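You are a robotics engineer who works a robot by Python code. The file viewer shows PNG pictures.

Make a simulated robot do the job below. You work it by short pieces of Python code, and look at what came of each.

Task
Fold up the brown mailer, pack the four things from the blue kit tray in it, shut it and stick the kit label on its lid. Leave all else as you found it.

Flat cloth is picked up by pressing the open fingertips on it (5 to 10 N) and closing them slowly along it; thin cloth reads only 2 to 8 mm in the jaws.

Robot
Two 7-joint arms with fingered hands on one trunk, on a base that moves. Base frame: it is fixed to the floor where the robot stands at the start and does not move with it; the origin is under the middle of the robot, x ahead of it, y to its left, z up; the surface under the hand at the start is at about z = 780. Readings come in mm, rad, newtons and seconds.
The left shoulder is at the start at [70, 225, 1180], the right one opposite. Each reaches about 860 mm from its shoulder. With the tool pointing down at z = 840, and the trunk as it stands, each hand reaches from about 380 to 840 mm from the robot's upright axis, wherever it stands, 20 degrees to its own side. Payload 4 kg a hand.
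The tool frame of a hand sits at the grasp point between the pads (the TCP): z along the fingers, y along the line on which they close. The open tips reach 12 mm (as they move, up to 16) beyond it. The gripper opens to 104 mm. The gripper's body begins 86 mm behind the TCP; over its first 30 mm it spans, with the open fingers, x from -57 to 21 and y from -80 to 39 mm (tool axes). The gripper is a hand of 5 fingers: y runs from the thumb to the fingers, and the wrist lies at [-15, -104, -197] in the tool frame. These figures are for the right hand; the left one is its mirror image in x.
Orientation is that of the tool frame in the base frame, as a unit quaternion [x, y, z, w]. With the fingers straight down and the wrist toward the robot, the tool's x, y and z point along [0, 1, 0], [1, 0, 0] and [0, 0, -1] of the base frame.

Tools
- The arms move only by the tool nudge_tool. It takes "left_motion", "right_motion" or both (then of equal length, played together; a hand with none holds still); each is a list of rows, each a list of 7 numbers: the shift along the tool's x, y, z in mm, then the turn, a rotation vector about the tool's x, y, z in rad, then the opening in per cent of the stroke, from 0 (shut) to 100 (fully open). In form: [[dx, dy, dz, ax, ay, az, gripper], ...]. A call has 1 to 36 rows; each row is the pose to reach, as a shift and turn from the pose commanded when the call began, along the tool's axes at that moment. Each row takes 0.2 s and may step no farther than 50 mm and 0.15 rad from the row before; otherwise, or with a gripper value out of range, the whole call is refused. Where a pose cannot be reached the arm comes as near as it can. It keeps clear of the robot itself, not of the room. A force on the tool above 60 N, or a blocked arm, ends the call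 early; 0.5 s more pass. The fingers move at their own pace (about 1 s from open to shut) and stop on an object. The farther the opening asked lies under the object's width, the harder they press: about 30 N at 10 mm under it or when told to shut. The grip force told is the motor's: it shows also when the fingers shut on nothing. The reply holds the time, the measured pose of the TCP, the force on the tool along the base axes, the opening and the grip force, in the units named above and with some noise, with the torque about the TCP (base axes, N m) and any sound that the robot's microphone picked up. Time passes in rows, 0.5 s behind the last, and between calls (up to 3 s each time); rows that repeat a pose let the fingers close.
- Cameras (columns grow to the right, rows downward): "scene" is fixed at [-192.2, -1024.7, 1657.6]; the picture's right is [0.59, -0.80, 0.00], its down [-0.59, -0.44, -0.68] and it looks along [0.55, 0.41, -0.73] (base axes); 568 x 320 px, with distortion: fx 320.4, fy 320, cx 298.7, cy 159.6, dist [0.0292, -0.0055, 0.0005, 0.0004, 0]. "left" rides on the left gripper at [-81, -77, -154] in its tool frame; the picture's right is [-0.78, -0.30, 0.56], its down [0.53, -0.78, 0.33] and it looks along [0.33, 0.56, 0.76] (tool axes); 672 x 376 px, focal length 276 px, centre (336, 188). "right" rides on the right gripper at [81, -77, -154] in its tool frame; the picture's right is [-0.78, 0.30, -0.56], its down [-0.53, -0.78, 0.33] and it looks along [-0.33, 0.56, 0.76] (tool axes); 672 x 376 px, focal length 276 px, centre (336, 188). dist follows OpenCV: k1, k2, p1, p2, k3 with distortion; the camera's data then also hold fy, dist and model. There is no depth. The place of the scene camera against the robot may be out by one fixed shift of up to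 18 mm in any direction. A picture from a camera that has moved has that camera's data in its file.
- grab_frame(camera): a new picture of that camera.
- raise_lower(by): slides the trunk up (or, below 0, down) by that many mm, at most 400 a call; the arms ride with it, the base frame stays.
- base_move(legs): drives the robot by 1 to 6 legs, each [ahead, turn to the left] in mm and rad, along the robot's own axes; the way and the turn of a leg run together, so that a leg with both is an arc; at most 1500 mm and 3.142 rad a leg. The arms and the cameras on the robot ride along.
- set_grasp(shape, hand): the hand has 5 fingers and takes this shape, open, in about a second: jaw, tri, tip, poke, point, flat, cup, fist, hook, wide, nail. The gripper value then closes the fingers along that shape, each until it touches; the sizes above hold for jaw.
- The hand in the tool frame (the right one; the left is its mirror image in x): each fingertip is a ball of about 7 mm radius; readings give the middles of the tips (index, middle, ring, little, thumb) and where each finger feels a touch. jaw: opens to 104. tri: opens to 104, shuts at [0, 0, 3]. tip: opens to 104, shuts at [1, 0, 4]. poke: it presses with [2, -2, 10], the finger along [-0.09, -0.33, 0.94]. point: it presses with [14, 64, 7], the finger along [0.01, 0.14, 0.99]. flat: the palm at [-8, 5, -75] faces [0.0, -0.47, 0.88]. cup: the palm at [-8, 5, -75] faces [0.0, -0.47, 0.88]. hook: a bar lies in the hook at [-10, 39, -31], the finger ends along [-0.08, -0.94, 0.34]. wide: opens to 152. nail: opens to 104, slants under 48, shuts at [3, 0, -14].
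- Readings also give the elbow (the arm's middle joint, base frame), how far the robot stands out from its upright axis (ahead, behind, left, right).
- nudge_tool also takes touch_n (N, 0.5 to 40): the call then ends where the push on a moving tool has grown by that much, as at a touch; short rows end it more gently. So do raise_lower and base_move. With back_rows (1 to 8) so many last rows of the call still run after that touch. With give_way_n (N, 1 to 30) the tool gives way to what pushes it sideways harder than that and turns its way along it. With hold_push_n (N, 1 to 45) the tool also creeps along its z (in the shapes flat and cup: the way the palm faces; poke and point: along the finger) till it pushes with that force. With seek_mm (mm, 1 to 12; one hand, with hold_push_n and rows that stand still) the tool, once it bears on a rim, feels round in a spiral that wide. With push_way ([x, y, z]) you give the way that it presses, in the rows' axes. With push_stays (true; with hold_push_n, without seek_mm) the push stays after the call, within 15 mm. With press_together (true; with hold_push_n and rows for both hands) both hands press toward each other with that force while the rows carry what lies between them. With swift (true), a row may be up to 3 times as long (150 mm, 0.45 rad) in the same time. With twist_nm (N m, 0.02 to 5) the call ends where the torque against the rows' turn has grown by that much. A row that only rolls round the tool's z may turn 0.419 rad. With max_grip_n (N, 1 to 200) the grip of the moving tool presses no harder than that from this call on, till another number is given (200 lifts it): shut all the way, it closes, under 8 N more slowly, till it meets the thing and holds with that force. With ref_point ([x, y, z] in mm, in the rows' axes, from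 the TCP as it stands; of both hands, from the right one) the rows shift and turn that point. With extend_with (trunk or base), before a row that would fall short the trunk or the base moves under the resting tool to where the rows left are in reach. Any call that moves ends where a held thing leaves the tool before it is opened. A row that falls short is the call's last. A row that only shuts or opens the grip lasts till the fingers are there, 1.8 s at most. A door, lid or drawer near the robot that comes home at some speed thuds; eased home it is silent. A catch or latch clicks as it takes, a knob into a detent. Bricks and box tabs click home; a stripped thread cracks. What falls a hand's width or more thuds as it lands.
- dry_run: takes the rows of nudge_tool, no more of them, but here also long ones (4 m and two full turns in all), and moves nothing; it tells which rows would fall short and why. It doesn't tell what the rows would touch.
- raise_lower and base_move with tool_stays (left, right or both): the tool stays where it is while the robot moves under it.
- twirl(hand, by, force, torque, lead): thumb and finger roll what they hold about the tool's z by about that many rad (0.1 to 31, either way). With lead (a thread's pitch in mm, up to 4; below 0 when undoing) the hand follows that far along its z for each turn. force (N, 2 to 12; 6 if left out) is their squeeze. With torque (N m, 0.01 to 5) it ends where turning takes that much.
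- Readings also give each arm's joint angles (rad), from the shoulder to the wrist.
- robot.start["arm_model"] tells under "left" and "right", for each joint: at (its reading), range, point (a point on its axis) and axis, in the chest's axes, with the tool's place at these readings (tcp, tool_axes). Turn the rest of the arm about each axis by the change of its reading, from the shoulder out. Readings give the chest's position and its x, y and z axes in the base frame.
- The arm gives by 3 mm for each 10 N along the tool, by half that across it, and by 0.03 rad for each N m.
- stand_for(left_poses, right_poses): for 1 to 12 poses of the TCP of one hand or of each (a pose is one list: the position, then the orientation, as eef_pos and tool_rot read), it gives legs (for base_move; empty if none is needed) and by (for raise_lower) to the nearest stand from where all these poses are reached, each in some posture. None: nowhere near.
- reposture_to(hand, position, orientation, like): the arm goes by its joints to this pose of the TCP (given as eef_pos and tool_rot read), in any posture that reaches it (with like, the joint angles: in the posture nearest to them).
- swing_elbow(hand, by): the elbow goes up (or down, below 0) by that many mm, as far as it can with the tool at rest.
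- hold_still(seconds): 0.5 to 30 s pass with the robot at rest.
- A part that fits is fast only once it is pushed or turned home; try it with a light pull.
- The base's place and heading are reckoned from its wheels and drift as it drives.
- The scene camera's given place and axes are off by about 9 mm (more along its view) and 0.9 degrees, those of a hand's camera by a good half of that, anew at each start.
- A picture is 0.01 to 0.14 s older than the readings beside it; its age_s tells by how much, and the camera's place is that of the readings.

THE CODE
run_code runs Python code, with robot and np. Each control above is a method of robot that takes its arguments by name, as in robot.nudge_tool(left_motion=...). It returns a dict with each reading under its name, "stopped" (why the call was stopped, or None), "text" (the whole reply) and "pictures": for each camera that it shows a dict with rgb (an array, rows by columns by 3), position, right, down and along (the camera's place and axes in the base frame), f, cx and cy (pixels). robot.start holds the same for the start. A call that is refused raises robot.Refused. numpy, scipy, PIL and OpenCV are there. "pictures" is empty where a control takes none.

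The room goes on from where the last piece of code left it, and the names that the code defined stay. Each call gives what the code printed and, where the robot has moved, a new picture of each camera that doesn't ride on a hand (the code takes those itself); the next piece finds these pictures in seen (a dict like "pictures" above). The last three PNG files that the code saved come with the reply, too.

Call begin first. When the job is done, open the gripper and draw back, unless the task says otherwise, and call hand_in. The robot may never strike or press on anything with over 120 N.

Request:
begin()

```text
The code runs in /workdir/runs/start0.
time_s: 0.0
left_eef_pos: [561.8, -87.7, 1076.1]
left_tool_rot: [0.708, 0.706, 0.0, 0.0]
left_contact_force: [0.8, 0.7, 0.9]
left_torque: [0.01, -0.03, 0.03]
left_opening: 103.7
left_gripper_force: 0.0
left_shape: jaw
left_fingertips: [[-6.2, 58.5, 3.2], [11.2, 59.0, 4.2], [28.5, 59.6, 0.6], [42.7, 57.2, -18.7], [-0.2, -59.2, 2.8]]
left_joint angles: [1.751, 0.079, -1.499, 1.496, -2.035, 1.566, -1.74]
left_elbow: [394.5, 232.0, 1243.6]
right_eef_pos: [348.3, -502.4, 1016.4]
right_tool_rot: [0.707, 0.707, 0.0, 0.0]
right_contact_force: [0.2, -0.7, -0.3]
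right_torque: [0.0, 0.0, -0.01]
right_opening: 103.6
right_gripper_force: 0.0
right_shape: jaw
right_fingertips: [[5.8, 57.6, 3.5], [-11.1, 59.4, 3.5], [-27.7, 59.2, -0.1], [-42.8, 55.8, -19.1], [0.7, -58.5, 1.3]]
right_joint angles: [0.082, 2.56, -0.923, 2.145, 0.59, 0.264, 1.532]
right_elbow: [61.8, -419.7, 1446.3]
trunk travel left (down, up): [-675.0, 265.0]
robot x, y, heading: [-1.5, -1.9, -0.001]
stands out: [638.0, 270.0, 308.0, 564.0]
chest position: [0.1, -0.1, 1179.2]
chest axes: [[1.0, 0.0, -0.0002], [0.0, 1.0, 0.0002], [0.0002, -0.0002, 1.0]]
at 0 s; pictures: scene
```

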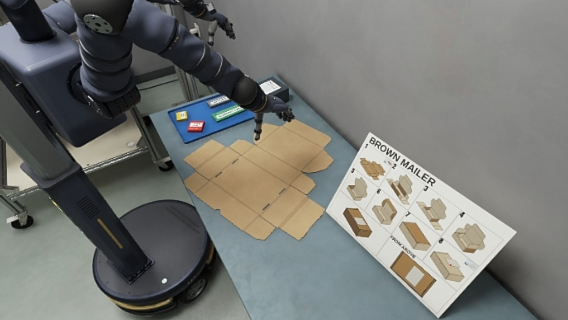

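```python
from PIL import Image
import json
print(robot.start.keys())
print(robot.start['arm_model'])
def save(p,name,scale=1):
    im=Image.fromarray(p['rgb'])
    if scale!=1: im=im.resize((int(im.width*scale),int(im.height*scale)),Image.LANCZOS)
    im.save(name)
P={}
for c in ['scene','left','right']:
    r=robot.grab_frame(camera=c)
    P[c]=r['pictures'][c]
    print(c,{k:v for k,v in P[c].items() if k!='rgb'})
    save(P[c],c+'.png',2.5 if c=='scene' else 2)
print(r['text'])
```

```text
dict_keys(['stopped', 'text', 'time_s', 'left_eef_pos', 'left_tool_rot', 'left_contact_force', 'left_torque', 'left_opening', 'left_gripper_force', 'left_shape', 'left_fingertips', 'left_joint angles', 'left_elbow', 'right_eef_pos', 'right_tool_rot', 'right_contact_force', 'right_torque', 'right_opening', 'right_gripper_force', 'right_shape', 'right_fingertips', 'right_joint angles', 'right_elbow', 'trunk travel left (down, up)', 'robot x, y, heading', 'stands out', 'chest position', 'chest axes', 'pictures', 'arm_model'])
{'left': {'at': [1.75109, 0.07837, -1.49994, 1.4954, -2.03558, 1.56573, -1.73974], 'range': [[-1.15192, 2.96706], [-0.40143, 2.56563], [-2.56563, 2.56563], [0.03491, 2.51327], [-2.86234, 2.86234], [-2.00713, 2.00713], [-3.00197, 3.00197]], 'point': [[69.8, 155.2, 0.0], [69.8, 225.2, 0.0], [166.9, 233.0, 17.7], [394.7, 231.2, 60.7], [427.9, 136.5, 73.8], [456.9, -71.3, 94.3], [490.0, -71.3, 50.4]], 'axis': [[0.0, -1.0, 0.0002], [-0.1794, 0.0002, 0.9838], [-0.9807, -0.0784, -0.1788], [0.1844, -0.0709, -0.9803], [-0.1379, 0.9857, -0.0972], [0.7872, 0.1686, 0.5932], [-0.6018, -0.0003, 0.7986]], 'slides': [False, False, False, False, False, False, False], 'tcp': [561.4, -86.2, -102.9], 'tool_axes': [[-0.0005, 1.0, 0.0], [1.0, 0.0005, 0.0], [0.0, 0.0, -1.0]]}, 'right':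 {'at': [0.08238, 2.55987, -0.92241, 2.14553, 0.58957, 0.26407, 1.53257], 'range': [[-1.15192, 2.96706], [-0.40143, 2.56563], [-2.56563, 2.56563], [0.03491, 2.51327], [-2.86234, 2.86234], [-2.00713, 2.00713], [-3.00197, 3.00197]], 'point': [[69.8, -154.8, 0.1], [69.8, -224.8, 0.1], [63.0, -279.2, 82.6], [59.8, -419.3, 267.2], [122.4, -461.7, 199.9], [243.2, -516.6, 36.1], [276.3, -516.6, -7.8]], 'axis': [[0.0, -1.0, 0.0002], [-0.9966, 0.0, -0.0825], [-0.0689, -0.5492, 0.8328], [0.767, 0.5046, 0.3963], [0.5729, -0.2605, -0.7771], [0.7982, -0.0381, 0.6012], [0.6017, 0.0003, -0.7987]], 'slides': [False, False, False, False, False, False, False], 'tcp': [347.6, -501.5, -161.2], 'tool_axes': [[-0.0003, 1.0, 0.0001], [1.0, 0.0003, -0.0002], [-0.0002, 0.0001, -1.0]]}}
scene {'position': array([ -192.2, -1024.7,  1657.6]), 'right': array([ 0.5948, -0.8039,  0.    ]), 'down': array([-0.5885, -0.4355, -0.6811]), 'along': array([ 0.5475,  0.4052, -0.7322]), 'f': 320.4, 'cx': 298.7, 'cy': 159.6, 'fy': 320.0, 'dist': array([ 0.0292, -0.0055,  0.0005,  0.0004,  0.    ]), 'model': 'radial', 'age_s': 0.063}
left {'position': array([ 484.4, -166.6, 1230.3]), 'right': array([-0.2951, -0.7764, -0.5569]), 'down': array([-0.7771,  0.5341, -0.3328]), 'along': array([ 0.5558,  0.3346, -0.761 ]), 'f': 275.8, 'cx': 336.0, 'cy': 188.0, 'age_s': 0.038}
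right {'position': array([ 270.4, -420.1, 1173.1]), 'right': array([ 0.2949, -0.7766,  0.5567]), 'down': array([-0.7766, -0.5343, -0.334 ]), 'along': array([ 0.5568, -0.3339, -0.7606]), 'f': 275.8, 'cx': 336.0, 'cy': 188.0, 'age_s': 0.029}
taken
at 0 s; pictures: scene.png, left.png, right.png
```

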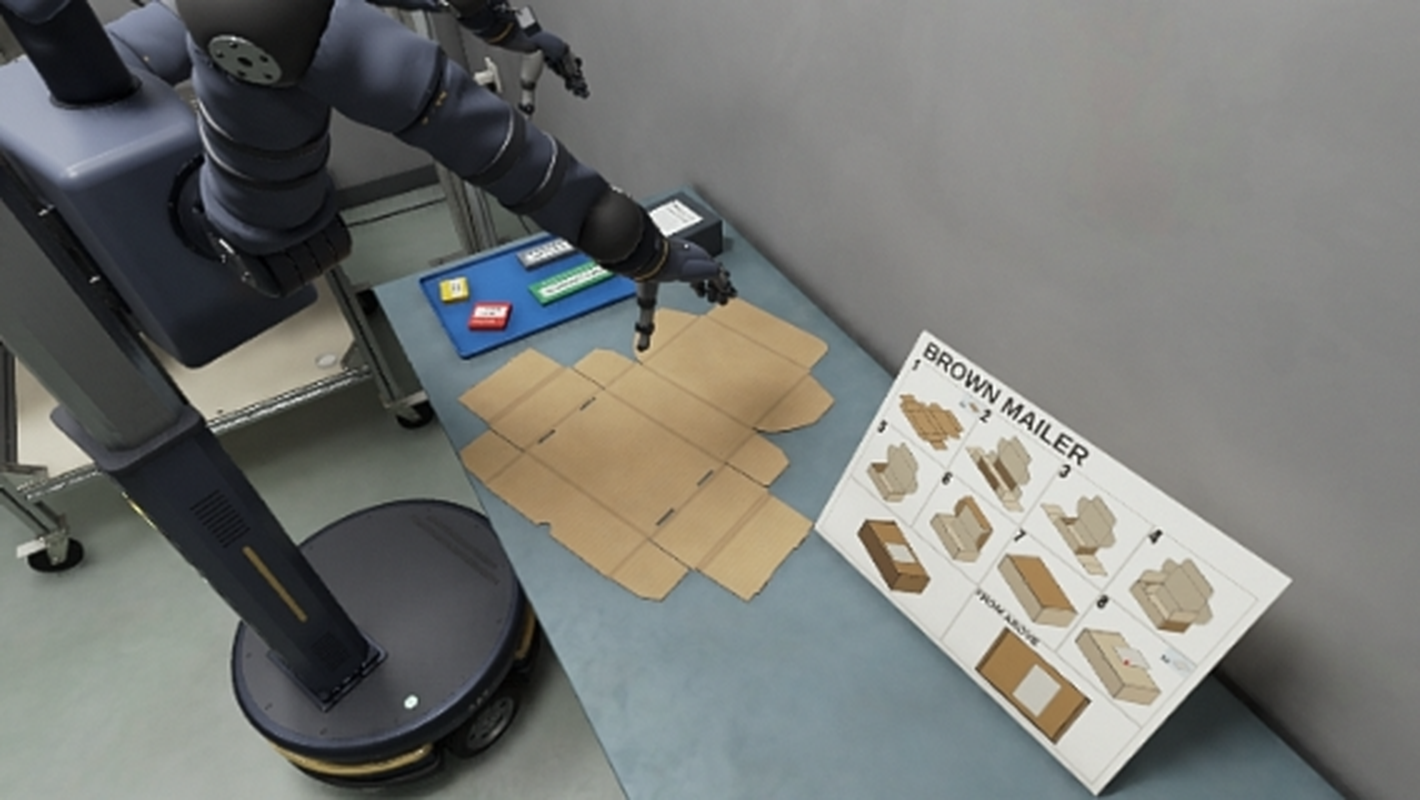

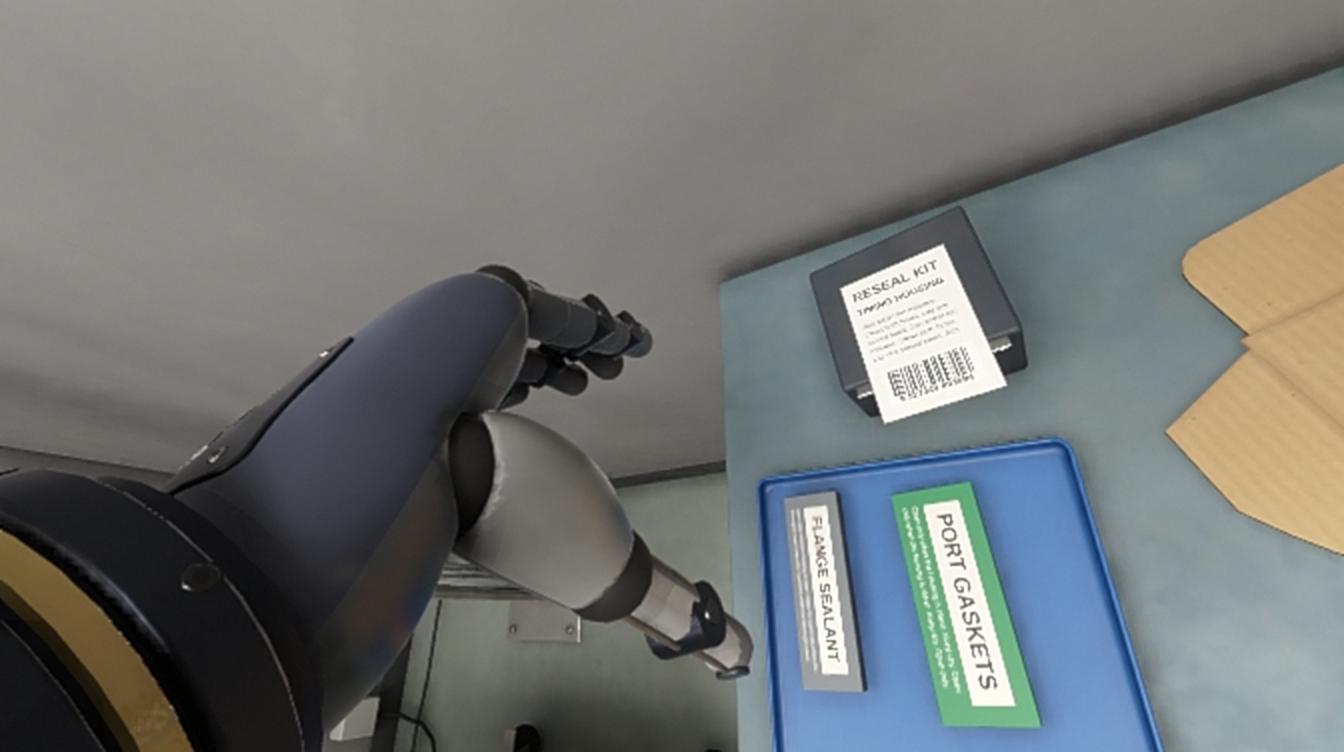

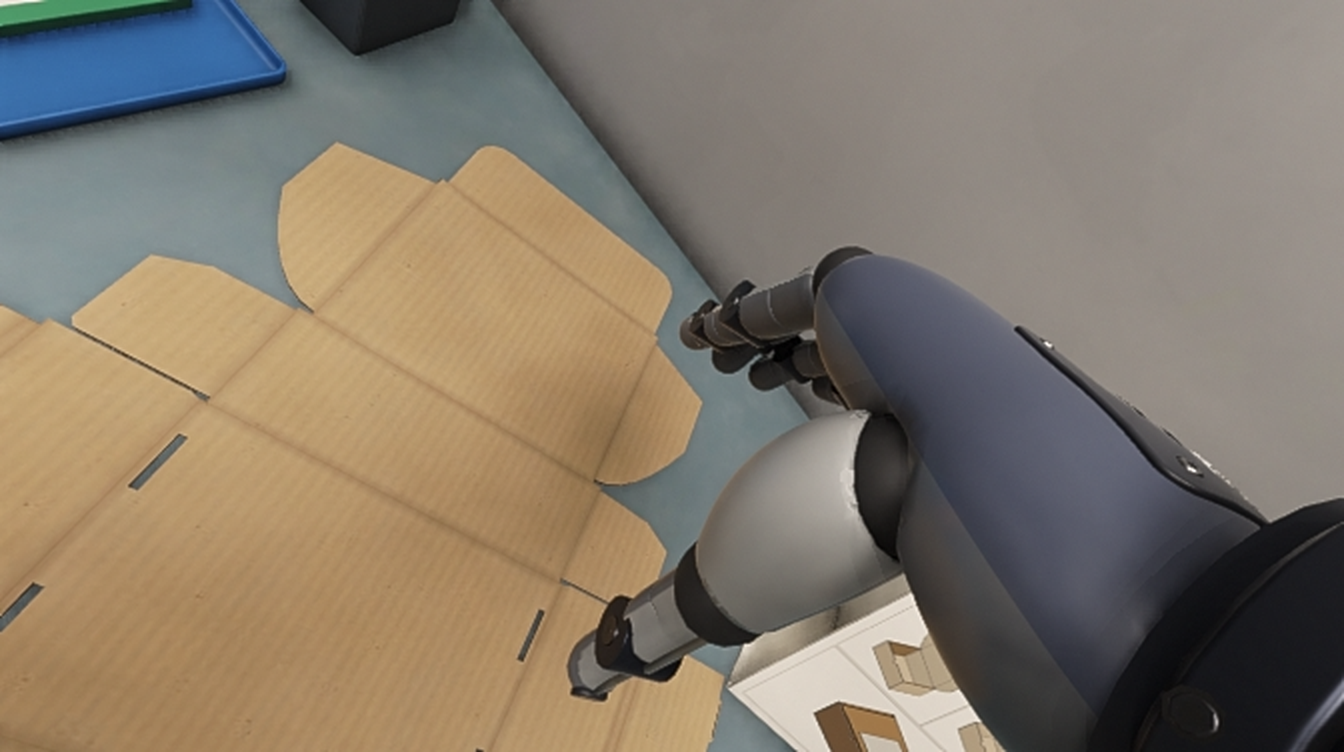

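```python
import cv2
from scipy.spatial.transform import Rotation as Rot
np.set_printoptions(precision=1,suppress=True,linewidth=160)
def camR(p): return np.array([p['right'],p['down'],p['along']]).T
def ray(p,u,v):
    if 'dist' in p and p['dist'] is not None:
        K=np.array([[p['f'],0,p['cx']],[0,p.get('fy',p['f']),p['cy']],[0,0,1]])
        xy=cv2.undistortPoints(np.array([[[u,v]]],float),K,np.array(p['dist']))[0,0]
    else: xy=[(u-p['cx'])/p['f'],(v-p['cy'])/p['f']]
    d=camR(p)@np.array([xy[0],xy[1],1.]); return d/np.linalg.norm(d)
def bp(p,u,v,z=780.,s=1):
    d=ray(p,(u+.5)/s-.5,(v+.5)/s-.5); o=np.array(p['position']); return o+d*(z-o[2])/d[2]
def proj(p,X):
    X=np.atleast_2d(np.array(X,float)); c=(X-np.array(p['position']))@camR(p)
    x=c[:,0]/c[:,2]; y=c[:,1]/c[:,2]
    if 'dist' in p and p['dist'] is not None:
        k1,k2,p1,p2,k3=p['dist']; r2=x*x+y*y; k=1+k1*r2+k2*r2*r2+k3*r2**3
        x,y=x*k+2*p1*x*y+p2*(r2+2*x*x), y*k+p1*(r2+2*y*y)+2*p2*x*y
    return np.stack([p['f']*x+p['cx'],p.get('fy',p['f'])*y+p['cy']],1)
def ortho(p,x0,x1,y0,y1,z=780.,res=1.0,grid=50,name=None):
    # top view: up = +x, left = +y
    xs=np.arange(x1,x0,-res); ys=np.arange(y1,y0,-res)
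    XX,YY=np.meshgrid(xs,ys,indexing='ij')
    X=np.stack([XX.ravel(),YY.ravel(),np.full(XX.size,z)],1)
    uv=proj(p,X).astype(np.float32)
    dep=(X-np.array(p['position']))@np.array(p['along']); uv[dep<10]=-100
    im=cv2.remap(p['rgb'],uv[:,0].reshape(XX.shape),uv[:,1].reshape(XX.shape),cv2.INTER_CUBIC)
    im=np.ascontiguousarray(im)
    if grid:
        ov=im.copy()
        for x in np.arange(np.ceil(x0/grid)*grid,x1,grid):
            r=int(round((x1-x)/res)); cv2.line(ov,(0,r),(im.shape[1],r),(255,255,255),1)
        for y in np.arange(np.ceil(y0/grid)*grid,y1,grid):
            c=int(round((y1-y)/res)); cv2.line(ov,(c,0),(c,im.shape[0]),(255,255,255),1)
        im=cv2.addWeighted(ov,.25,im,.75,0)
        for x in np.arange(np.ceil(x0/grid)*grid,x1,grid):
            r=int(round((x1-x)/res)); cv2.putText(im,str(int(x)),(2,r-2),0,.4,(255,255,0),1)
        for y in np.arange(np.ceil(y0/grid)*grid,y1,grid):
            c=int(round((y1-y)/res)); cv2.putText(im,str(int(y)),(c+2,12),0,.4,(255,255,0),1)
    if name: Image.fromarray(im).save(name)
    return im
ortho(P['scene'],100,850,-1200,300,res=1.1,name='o1.png')
ortho(P['right'],100,850,-800,100,res=0.8,name='o2.png')
im=Image.fromarray(P['scene']['rgb']).crop((315,120,530,320)).resize((215*5,200*5),Image.LANCZOS); im.save('board.png')
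```

```text
at 0 s; pictures: o1.png, o2.png, board.png
```

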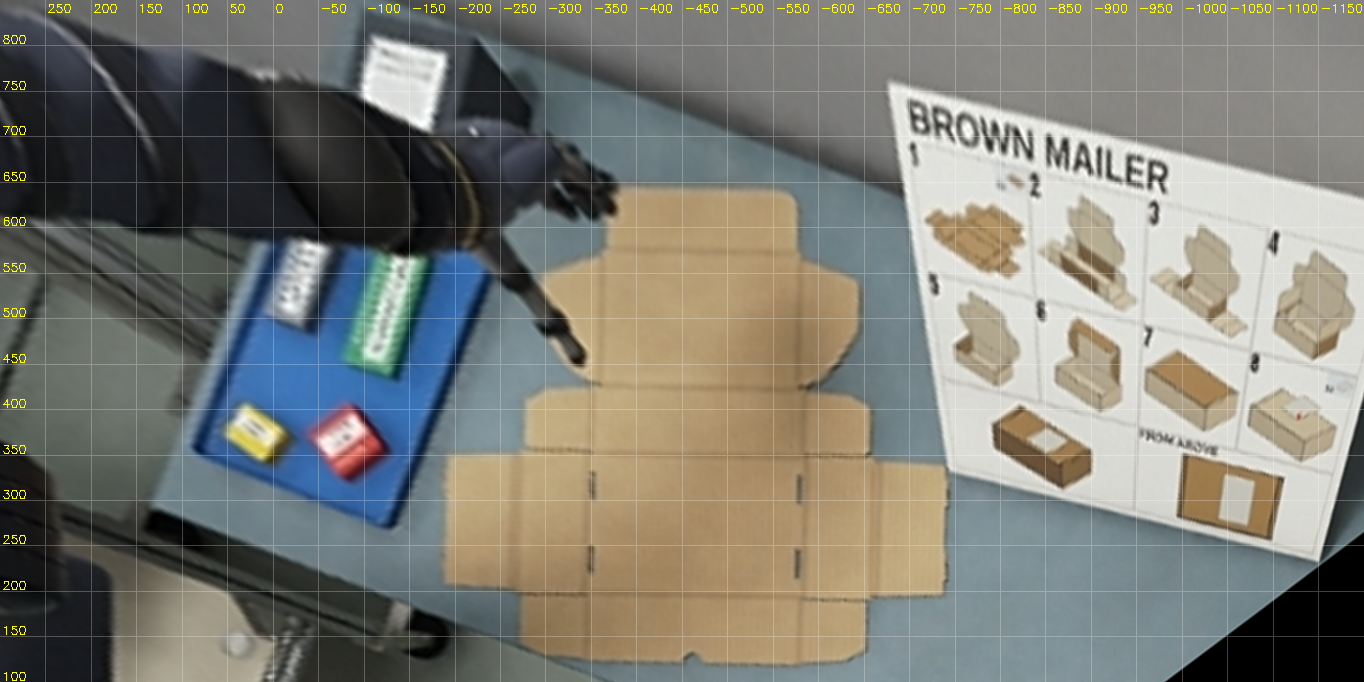

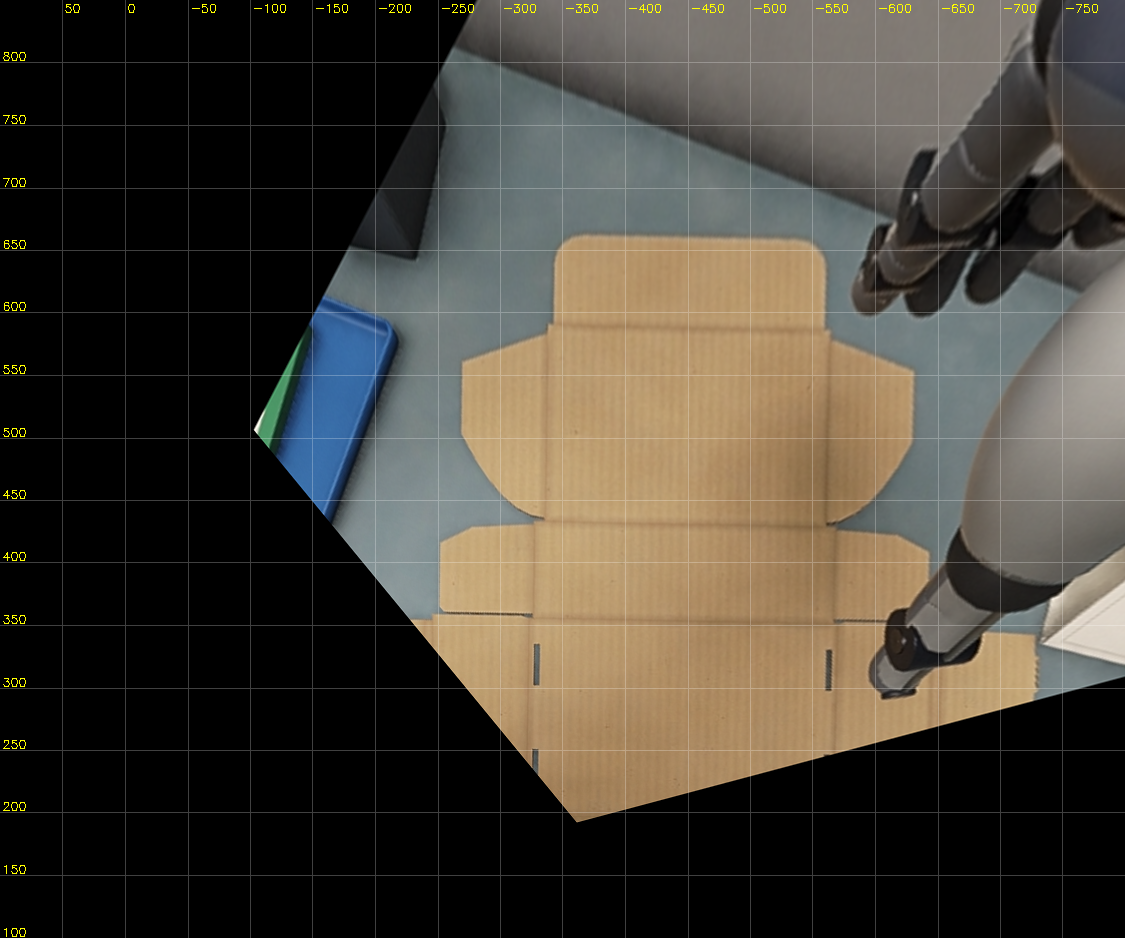

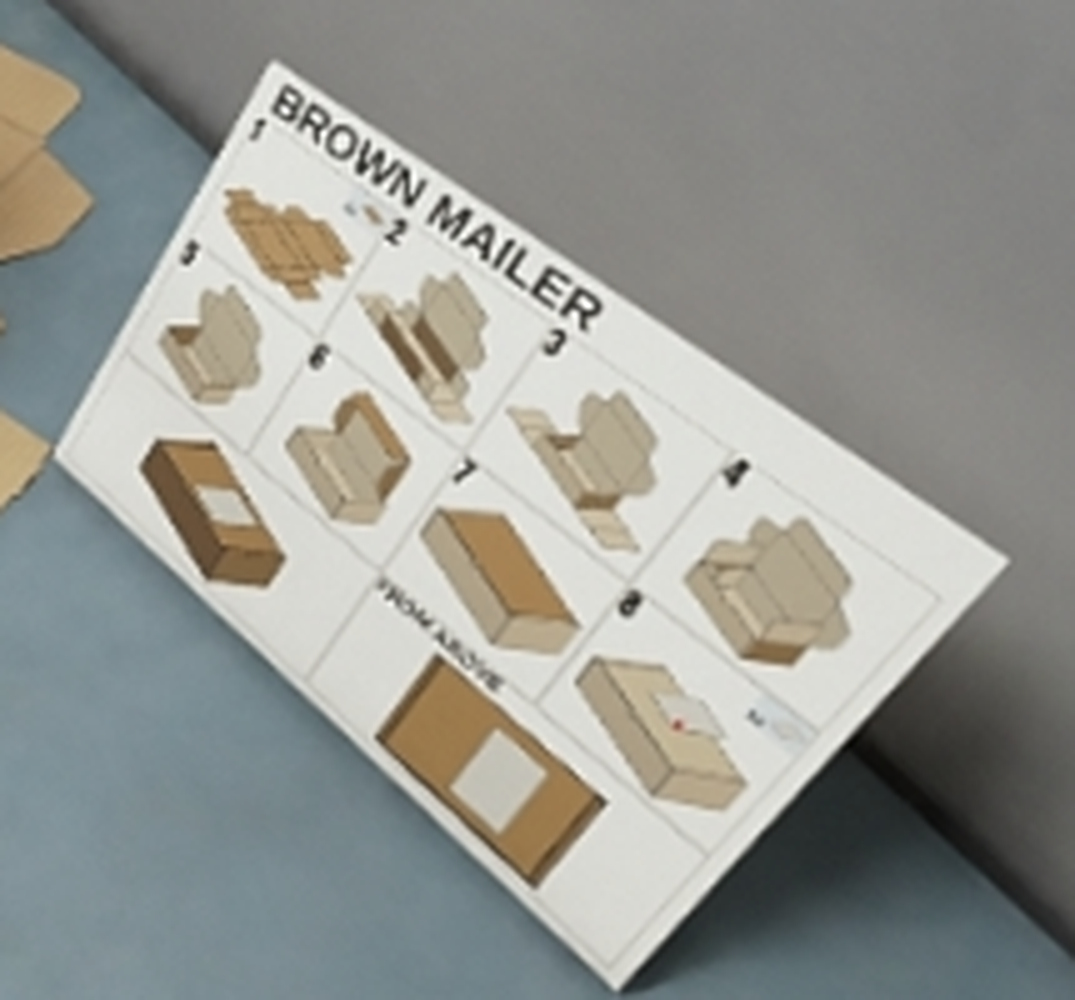

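```python
LAST=dict(robot.start)
def mpose(h,r=None):
    r=r or LAST
    return np.array(r[h+'_eef_pos'],float),Rot.from_quat(r[h+'_tool_rot']).as_matrix()
CMD={h:mpose(h) for h in ['left','right']}
GRIP={'left':100.,'right':100.}
def upd(r):
    for k,v in r.items():
        if k not in('pictures',): LAST[k]=v
    return r
def sync(h=None):
    for hh in ([h] if h else ['left','right']): CMD[hh]=mpose(hh)
def st(h=None):
    for hh in ([h] if h else ['left','right']):
        p,R=mpose(hh)
        print(hh,'p',p,'err',p-CMD[hh][0],'rerr %.3f'%np.linalg.norm(Rot.from_matrix(CMD[hh][1].T@R).as_rotvec()),'F',LAST[hh+'_contact_force'],'op',LAST[hh+'_opening'],'gf',LAST[hh+'_gripper_force'])
def interp(p0,R0,g0,p1,R1,g1,n):
    rv=Rot.from_matrix(R0.T@R1).as_rotvec()
    return [(p0+(p1-p0)*t,R0@Rot.from_rotvec(rv*t).as_matrix(),g0+(g1-g0)*t) for t in np.arange(1,n+1)/n]
def nsteps(p0,R0,p1,R1,step,rstep):
    a=np.linalg.norm(Rot.from_matrix(R0.T@R1).as_rotvec())
    return int(max(1,np.ceil(np.linalg.norm(p1-p0)/step),np.ceil(a/rstep)))
def torows(h,poses):
    p0,R0=CMD[h]
    return [[*map(float,R0.T@(p-p0)),*map(float,Rot.from_matrix(R0.T@R).as_rotvec()),float(np.clip(g,0,100))] for p,R,g in poses]
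def play(left=None,right=None,quiet=False,**kw):
    seqs={h:s for h,s in (('left',left),('right',right)) if s}
    n=max(len(s) for s in seqs.values())
    for h in seqs: seqs[h]=list(seqs[h])+[seqs[h][-1]]*(n-len(seqs[h]))
    for i in range(0,n,36):
        args={h+'_motion':torows(h,s[i:i+36]) for h,s in seqs.items()}
        r=upd(robot.nudge_tool(**args,**kw))
        for h,s in seqs.items():
            e=s[i:i+36][-1]; CMD[h]=(e[0].copy(),e[1].copy()); GRIP[h]=e[2]
        extra=[l for l in r['text'].split('\n') if not any(l.startswith(k) for k in ('left_','right_','time_s','trunk travel','robot x','stands out','chest '))]
        if extra and not quiet: print('>>',' | '.join(extra))
        if r['stopped'] or any(k in kw for k in('hold_push_n','give_way_n')):
            for h in seqs: sync(h)
            if r['stopped']:
                print('STOPPED',r['stopped']); break
        else:
            for h in seqs:
                p,R=mpose(h)
                if np.linalg.norm(p-CMD[h][0])>6: print('WARN',h,'off by',p-CMD[h][0])
    return r
def path(h,wps,step=40,rstep=0.13,start=None):
    # wps: list of (p,R,g); None keeps
    p0,R0=CMD[h]; g0=GRIP[h]
    if start is not None: p0,R0,g0=start
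    out=[]
    for w in wps:
        p1=p0 if w[0] is None else np.array(w[0],float)
        R1=R0 if len(w)<2 or w[1] is None else w[1]
        g1=g0 if len(w)<3 or w[2] is None else w[2]
        out+=interp(p0,R0,g0,p1,R1,g1,nsteps(p0,R0,p1,R1,step,rstep)); p0,R0,g0=p1,R1,g1
    return out
def go(h,p=None,R=None,g=None,step=40,rstep=0.13,**kw):
    return play(**{h:path(h,[(p,R,g)],step,rstep)},**kw)
def dry(h,poses):
    r=robot.dry_run(**{h+'_motion':torows(h,poses)}); return r['text']
CAMP={'left':np.array([-81,-77,-154.]),'right':np.array([81,-77,-154.])}
CAMR={}
for h in ['left','right']:
    p,R=mpose(h); CAMR[h]=R.T@camR(P[h]); print(h,R.T@(P[h]['position']-p)); print(np.round(CAMR[h],3).tolist())
def lookpose(h,cpos,target,uv=(336,188),up=(0,0,1),roll=0):
    # camera at cpos, target seen at pixel uv
    a=np.array(target,float)-cpos; a/=np.linalg.norm(a)
    rr=np.cross(a,up); rr/=np.linalg.norm(rr); d=np.cross(a,rr)
    Rc=np.array([rr,d,a]).T@Rot.from_rotvec([0,0,roll]).as_matrix()
    v=np.array([(uv[0]-336)/276,(uv[1]-188)/276,1]); v/=np.linalg.norm(v)
    Rv=Rot.align_vectors([[0,0,1]],[v])[0].as_matrix()
    Rc=Rc@Rv
    R=Rc@np.linalg.inv(CAMR[h]); R=Rot.from_matrix(R).as_matrix()
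    return np.array(cpos,float)-R@CAMP[h],R
def snap(c,name=None,s=2):
    p=robot.grab_frame(camera=c)['pictures'][c]; P[c]=p
    if name is not False: save(p,(name or c)+'.png',s if c!='scene' else 2.5)
    return p
p,R=lookpose('right',np.array([110,-850,1120.]),[350,-960,900],uv=(230,170))
print(p,R.round(2).tolist())
print(dry('right',[(p,R,100)]))
```

```text
left [ -79.1  -77.2 -154.2]
[[-0.777, 0.532, 0.336], [-0.293, -0.779, 0.555], [0.557, 0.333, 0.761]]
right [  82.3  -77.9 -156.7]
[[-0.777, -0.534, -0.334], [0.295, -0.777, 0.557], [-0.557, 0.334, 0.761]]
[ 175.7 -953.2  974.3] [[0.67, 0.55, 0.5], [0.62, -0.79, 0.05], [0.42, 0.28, -0.86]]
right hand would fall short: row 1 (row 1: the arm is stretched; short by 44.0 mm and 0.087 rad; no clear posture reaches the last pose from here; it does with the tool turned by [-0.454, 0.07, -0.262] rad about the base axes; with extend_with the robot looks for a place from which the rows are in reach)
right fingertips at the last pose, as now bent (base frame): [[213.0, -994.0, 992.0], [203.0, -1006.0, 984.0], [189.0, -1016.0, 981.0], [169.0, -1025.0, 990.0], [144.0, -906.0, 958.0]]
at 0 s; pictures: scene
```

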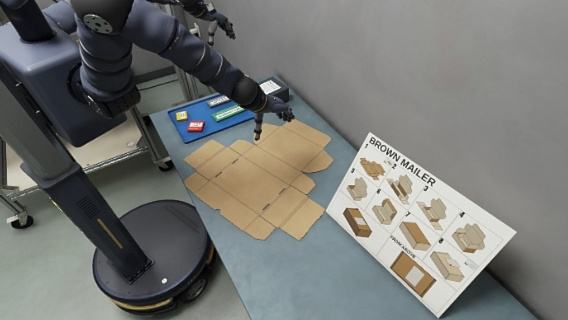

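```python
for cp in [[110,-780,1150.],[120,-800,1180.],[100,-820,1180.]]:
  for roll in [0,0.4,-0.4]:
    p,R=lookpose('right',np.array(cp),[350,-950,900],uv=(230,170),roll=roll)
    print(cp,roll,p,dry('right',[(p,R,100)])[:200])
```

```text
[110, -780, 1150.0] 0 [ 154.3 -892.8 1003.3] every row is in reach
right fingertips at the last pose, as now bent (base frame): [[183.0, -940.0, 1021.0], [171.0, -949.0, 1013.0], [156.0, -957.0, 1009.0], [134.0, -962.0, 1019.0], [131.0, -841.0, 
[110, -780, 1150.0] 0.4 [ 155.9 -865.5  986.3] every row is in reach
right fingertips at the last pose, as now bent (base frame): [[169.0, -921.0, 994.0], [157.0, -925.0, 983.0], [141.0, -927.0, 975.0], [118.0, -928.0, 980.0], [149.0, -807.0, 982.
[110, -780, 1150.0] -0.4 [ 162.5 -914.2 1025.7] every row is in reach
right fingertips at the last pose, as now bent (base frame): [[205.0, -948.0, 1047.0], [195.0, -961.0, 1044.0], [182.0, -973.0, 1045.0], [164.0, -980.0, 1060.0], [124.0, -875.0, 
[120, -800, 1180.0] 0 [ 157.1 -903.5 1024.7] every row is in reach
right fingertips at the last pose, as now bent (base frame): [[189.0, -950.0, 1037.0], [176.0, -960.0, 1030.0], [161.0, -968.0, 1027.0], [141.0, -974.0, 1038.0], [131.0, -852.0, 
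[120, -800, 1180.0] 0.4 [ 156.5 -875.4 1009.1] every row is in reach
right fingertips at the last pose, as now bent (base frame): [[172.0, -931.0, 1013.0], [159.0, -934.0, 1002.0], [143.0, -937.0, 996.0], [120.0, -939.0, 1002.0], [147.0, -817.0, 1
[120, -800, 1180.0] -0.4 [ 167.8 -925.7 1045.4] every row is in reach
right fingertips at the last pose, as now bent (base frame): [[213.0, -958.0, 1061.0], [203.0, -972.0, 1059.0], [191.0, -985.0, 1060.0], [175.0, -993.0, 1076.0], [126.0, -887.0, 
[100, -820, 1180.0] 0 [ 148.8 -920.3 1025.8] every row is in reach
right fingertips at the last pose, as now bent (base frame): [[185.0, -964.0, 1039.0], [174.0, -974.0, 1032.0], [159.0, -984.0, 1029.0], [139.0, -992.0, 1040.0], [118.0, -871.0, 
[100, -820, 1180.0] 0.4 [ 145.7 -892.4 1010.1] every row is in reach
right fingertips at the last pose, as now bent (base frame): [[167.0, -946.0, 1015.0], [154.0, -951.0, 1004.0], [139.0, -955.0, 997.0], [116.0, -959.0, 1004.0], [131.0, -835.0, 1
[100, -820, 1180.0] -0.4 [ 161.4 -941.2 1046.8] right hand would fall short: row 1 (row 1: the arm is stretched; short by 21.0 mm and 0.035 rad; no clear posture reaches the last pose from here; it does with the tool turned by [-0.489, -0.087, -0.1
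at 0 s; pictures: scene
```

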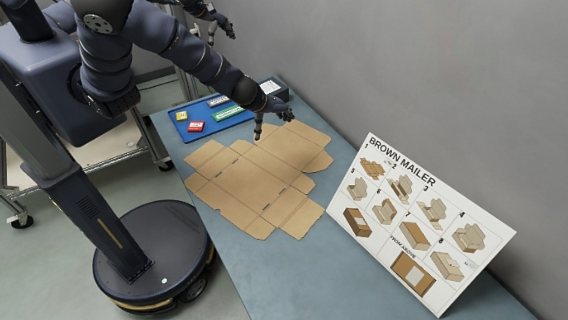

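```python
p,R=lookpose('right',np.array([120,-800,1180.]),[350,-950,900],uv=(230,170),roll=0)
play(right=path('right',[([230,-650,1050],None,None),(p,R,100)]))
st()
q=snap('right')
```

```text
>> right joints allow a turn about the tool's z of: [0.698, -0.349]
left p [ 562.   -87.9 1076. ] err [ 0.2 -0.2 -0.1] rerr 0.000 F [-0.8, 0.3, -1.2] op 103.7 gf 0.1
right p [ 156.1 -900.5 1025.6] err [-1.   3.   0.9] rerr 0.004 F [-0.6, -0.2, 0.2] op 103.8 gf 0.1
at 3 s; pictures: scene, right.png
```

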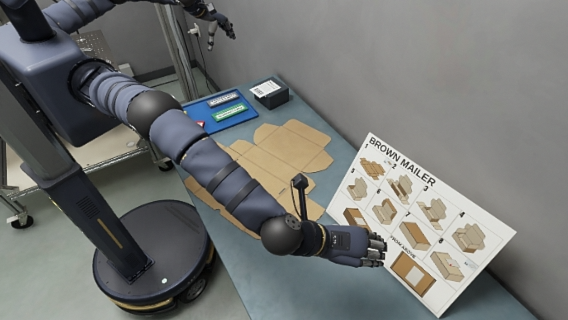

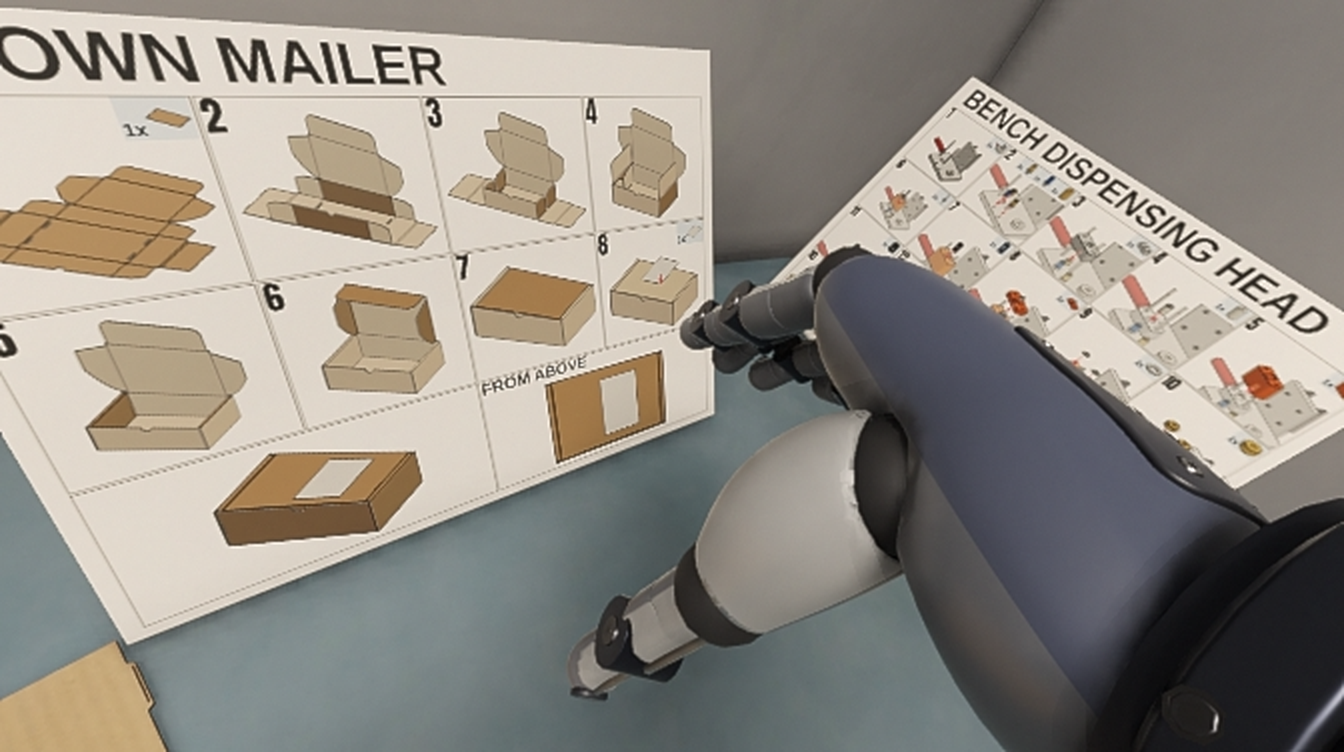

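```python
def crop(p,box,s,name):
    im=Image.fromarray(p['rgb']).crop(box); im=im.resize((int(im.width*s),int(im.height*s)),Image.LANCZOS); im.save(name)
def stack(c,n=4):
    ps=[robot.grab_frame(camera=c)['pictures'][c] for i in range(n)]
    p=dict(ps[0]); p['rgb']=np.mean([x['rgb'] for x in ps],0).astype(np.uint8)
    for k in ['position','right','down','along']: p[k]=np.mean([x[k] for x in ps],0)
    P[c]=p
    return p
q=stack('right')
crop(q,(0,40,190,240),6,'b1.png'); crop(q,(190,40,365,240),6,'b2.png')
def tri(obs):
    A=np.zeros((3,3));b=np.zeros(3)
    for p,u,v in obs:
        d=ray(p,u,v); M=np.eye(3)-np.outer(d,d); A+=M; b+=M@np.array(p['position'])
    X=np.linalg.solve(A,b)
    return X,[np.round(proj(p,X)[0]-[u,v],1) for p,u,v in obs]
S=seen['scene']
print(tri([(q,355,25),(S,516.5,232)]))
print(bp(q,64,321),bp(q,357,207),bp(S,326,211),bp(S,439,318))
BOARD=q
```

```text
(array([  377.2, -1181.8,  1050.9]), [array([2.8, 4.9]), array([ 0.4, -3.6])])
[ 343.1 -729.7  780. ] [  238.9 -1152.8   780. ] [ 333.1 -746.3  780. ] [  233.8 -1152.6   780. ]
at 3 s; pictures: b1.png, b2.png
```

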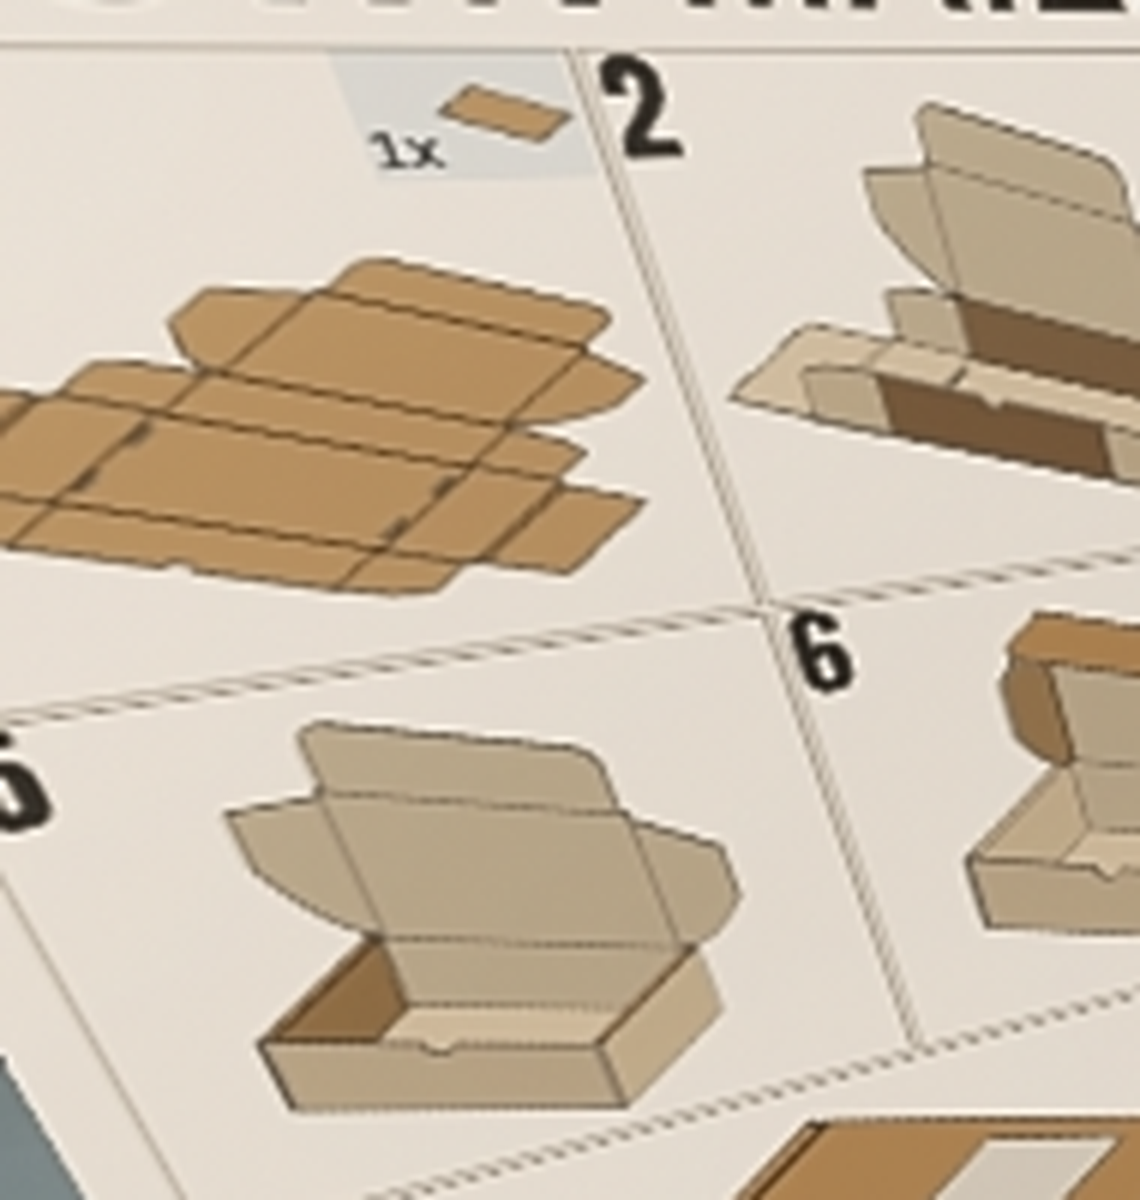

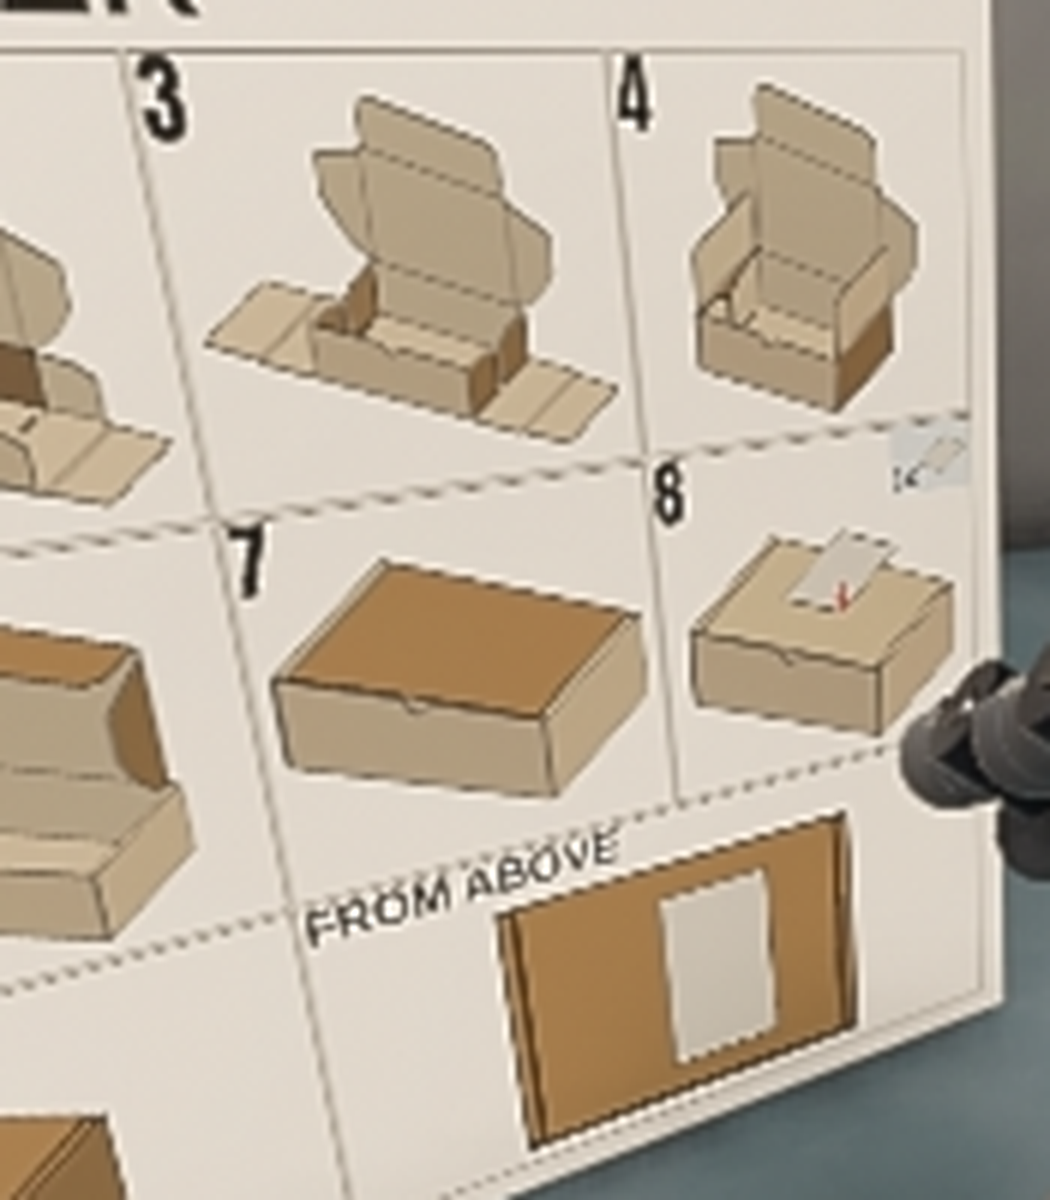

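```python
A=bp(q,64,321);B=bp(q,357,207)
ex=(B-A)/np.linalg.norm(B-A)
# top right corner: on the ray, perpendicular to ex at B
d=ray(q,355,25); o=q['position']; t=((B-o)@ex)/(d@ex); C=o+t*d; print(A,B,C)
ey=(C-B)/np.linalg.norm(C-B)
W=np.linalg.norm(B-A);H=np.linalg.norm(C-B)
res=0.35
us=np.arange(0,W,res);vs=np.arange(H,0,-res)
UU,VV=np.meshgrid(us,vs)
X=A+UU.reshape(-1,1)*ex+VV.reshape(-1,1)*ey
uv=proj(q,X).astype(np.float32)
im=cv2.remap(q['rgb'],uv[:,0].reshape(UU.shape),uv[:,1].reshape(UU.shape),cv2.INTER_CUBIC)
Image.fromarray(im).save('rect.png')
BRD=(A,B,C)
```

```text
[ 343.1 -729.7  780. ] [  238.9 -1152.8   780. ] [  390.3 -1190.1  1052. ]
at 3 s; pictures: rect.png
```

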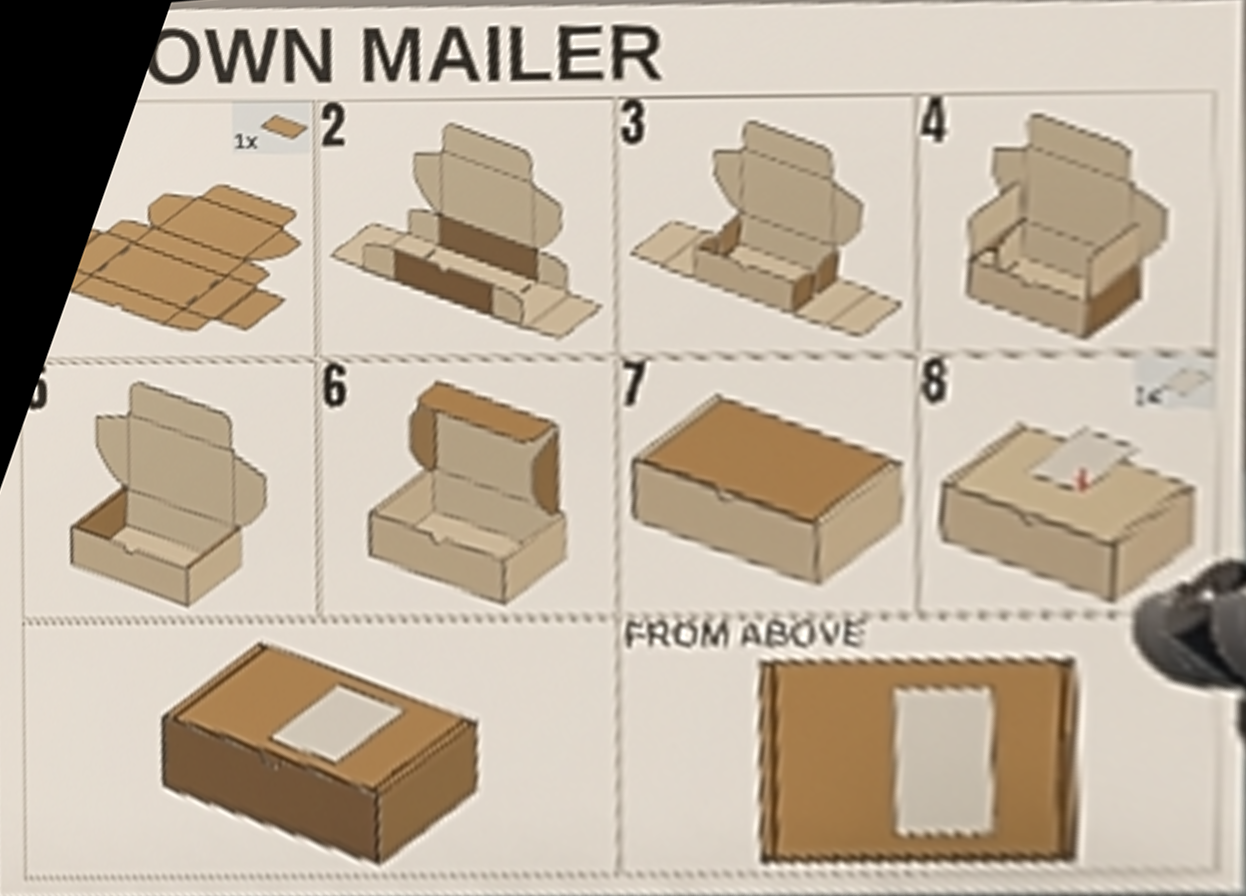

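```python
RD=np.array([[0,1,0],[1,0,0],[0,0,-1.]])
def Rz(a): return Rot.from_rotvec([0,0,a]).as_matrix()
def Rx(a): return Rot.from_rotvec([a,0,0]).as_matrix()
def Ry(a): return Rot.from_rotvec([0,a,0]).as_matrix()
ortho(P['scene'],-1000,600,-1400,800,z=0,res=2,grid=200,name='o1.png')
for a in [-1.2,-1.6,-2.0]:
    print(a,dry('right',[(np.array([-60,-680,1050.]),Rz(a)@RD,100)])[:200])
```

```text
-1.2 every row is in reach
right fingertips at the last pose, as now bent (base frame): [[-34.0, -731.0, 1049.0], [-49.0, -739.0, 1048.0], [-65.0, -745.0, 1052.0], [-80.0, -748.0, 1071.0], [-82.0, -625.0, 
-1.6 every row is in reach
right fingertips at the last pose, as now bent (base frame): [[-56.0, -738.0, 1049.0], [-73.0, -738.0, 1048.0], [-90.0, -738.0, 1052.0], [-105.0, -735.0, 1071.0], [-59.0, -621.0,
-2.0 every row is in reach
right fingertips at the last pose, as now bent (base frame): [[-79.0, -735.0, 1049.0], [-95.0, -729.0, 1048.0], [-110.0, -722.0, 1052.0], [-123.0, -714.0, 1071.0], [-36.0, -626.0
at 3 s; pictures: scene, o1.png
```

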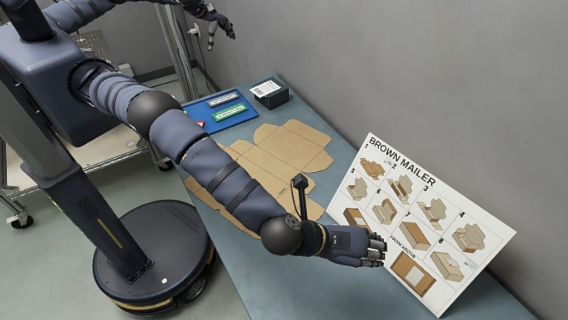

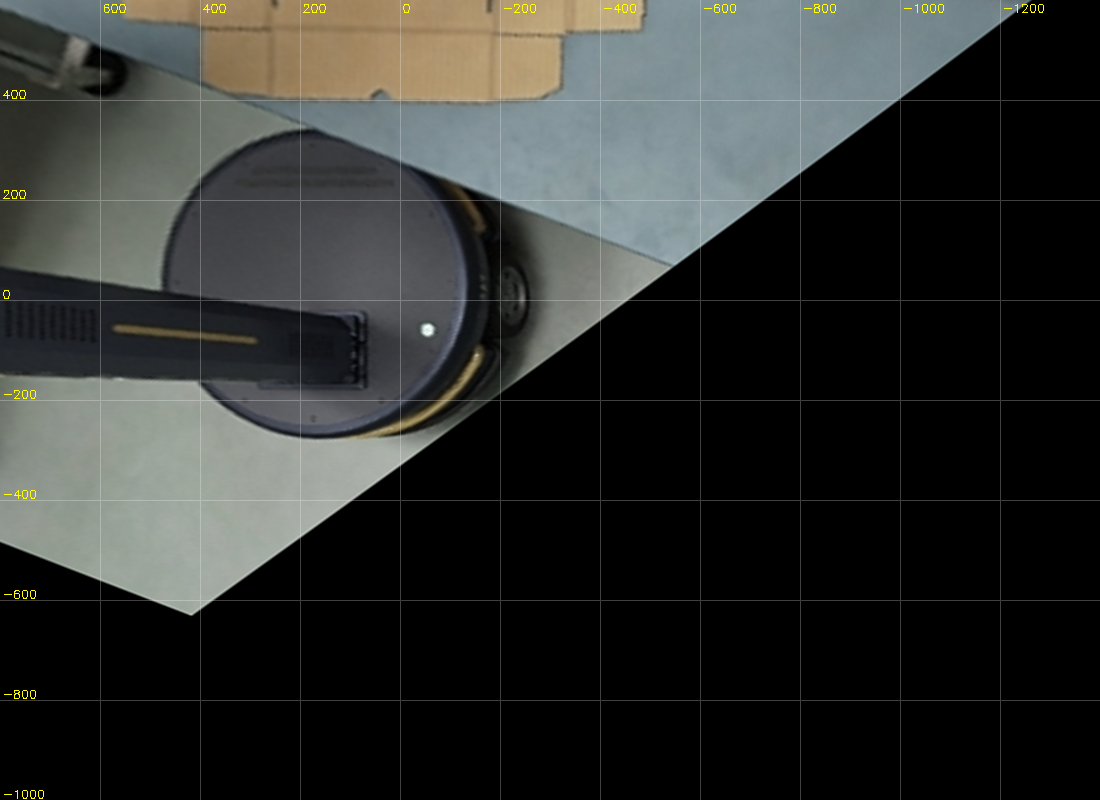

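```python
go('right',[-60,-680,1080.],Rz(-1.4)@RD); st('right')
snap('right','r1')
go('right',[-100,-660,1080.],Rz(-2.3)@RD); st('right')
snap('right','r2')
```

```text
>> right joints allow a turn about the tool's z of: [1.047, -4.363]
right p [ -60.3 -678.7 1081. ] err [-0.3  1.3  1. ] rerr 0.004 F [1.0, -0.7, -0.6] op 103.8 gf 0.0
>> right joints allow a turn about the tool's z of: [0.349, -5.585]
right p [-101.3 -660.4 1082.7] err [-1.3 -0.4  2.7] rerr 0.003 F [0.1, 0.7, 0.8] op 103.8 gf 0.1
at 8 s; pictures: scene, r1.png, r2.png
```

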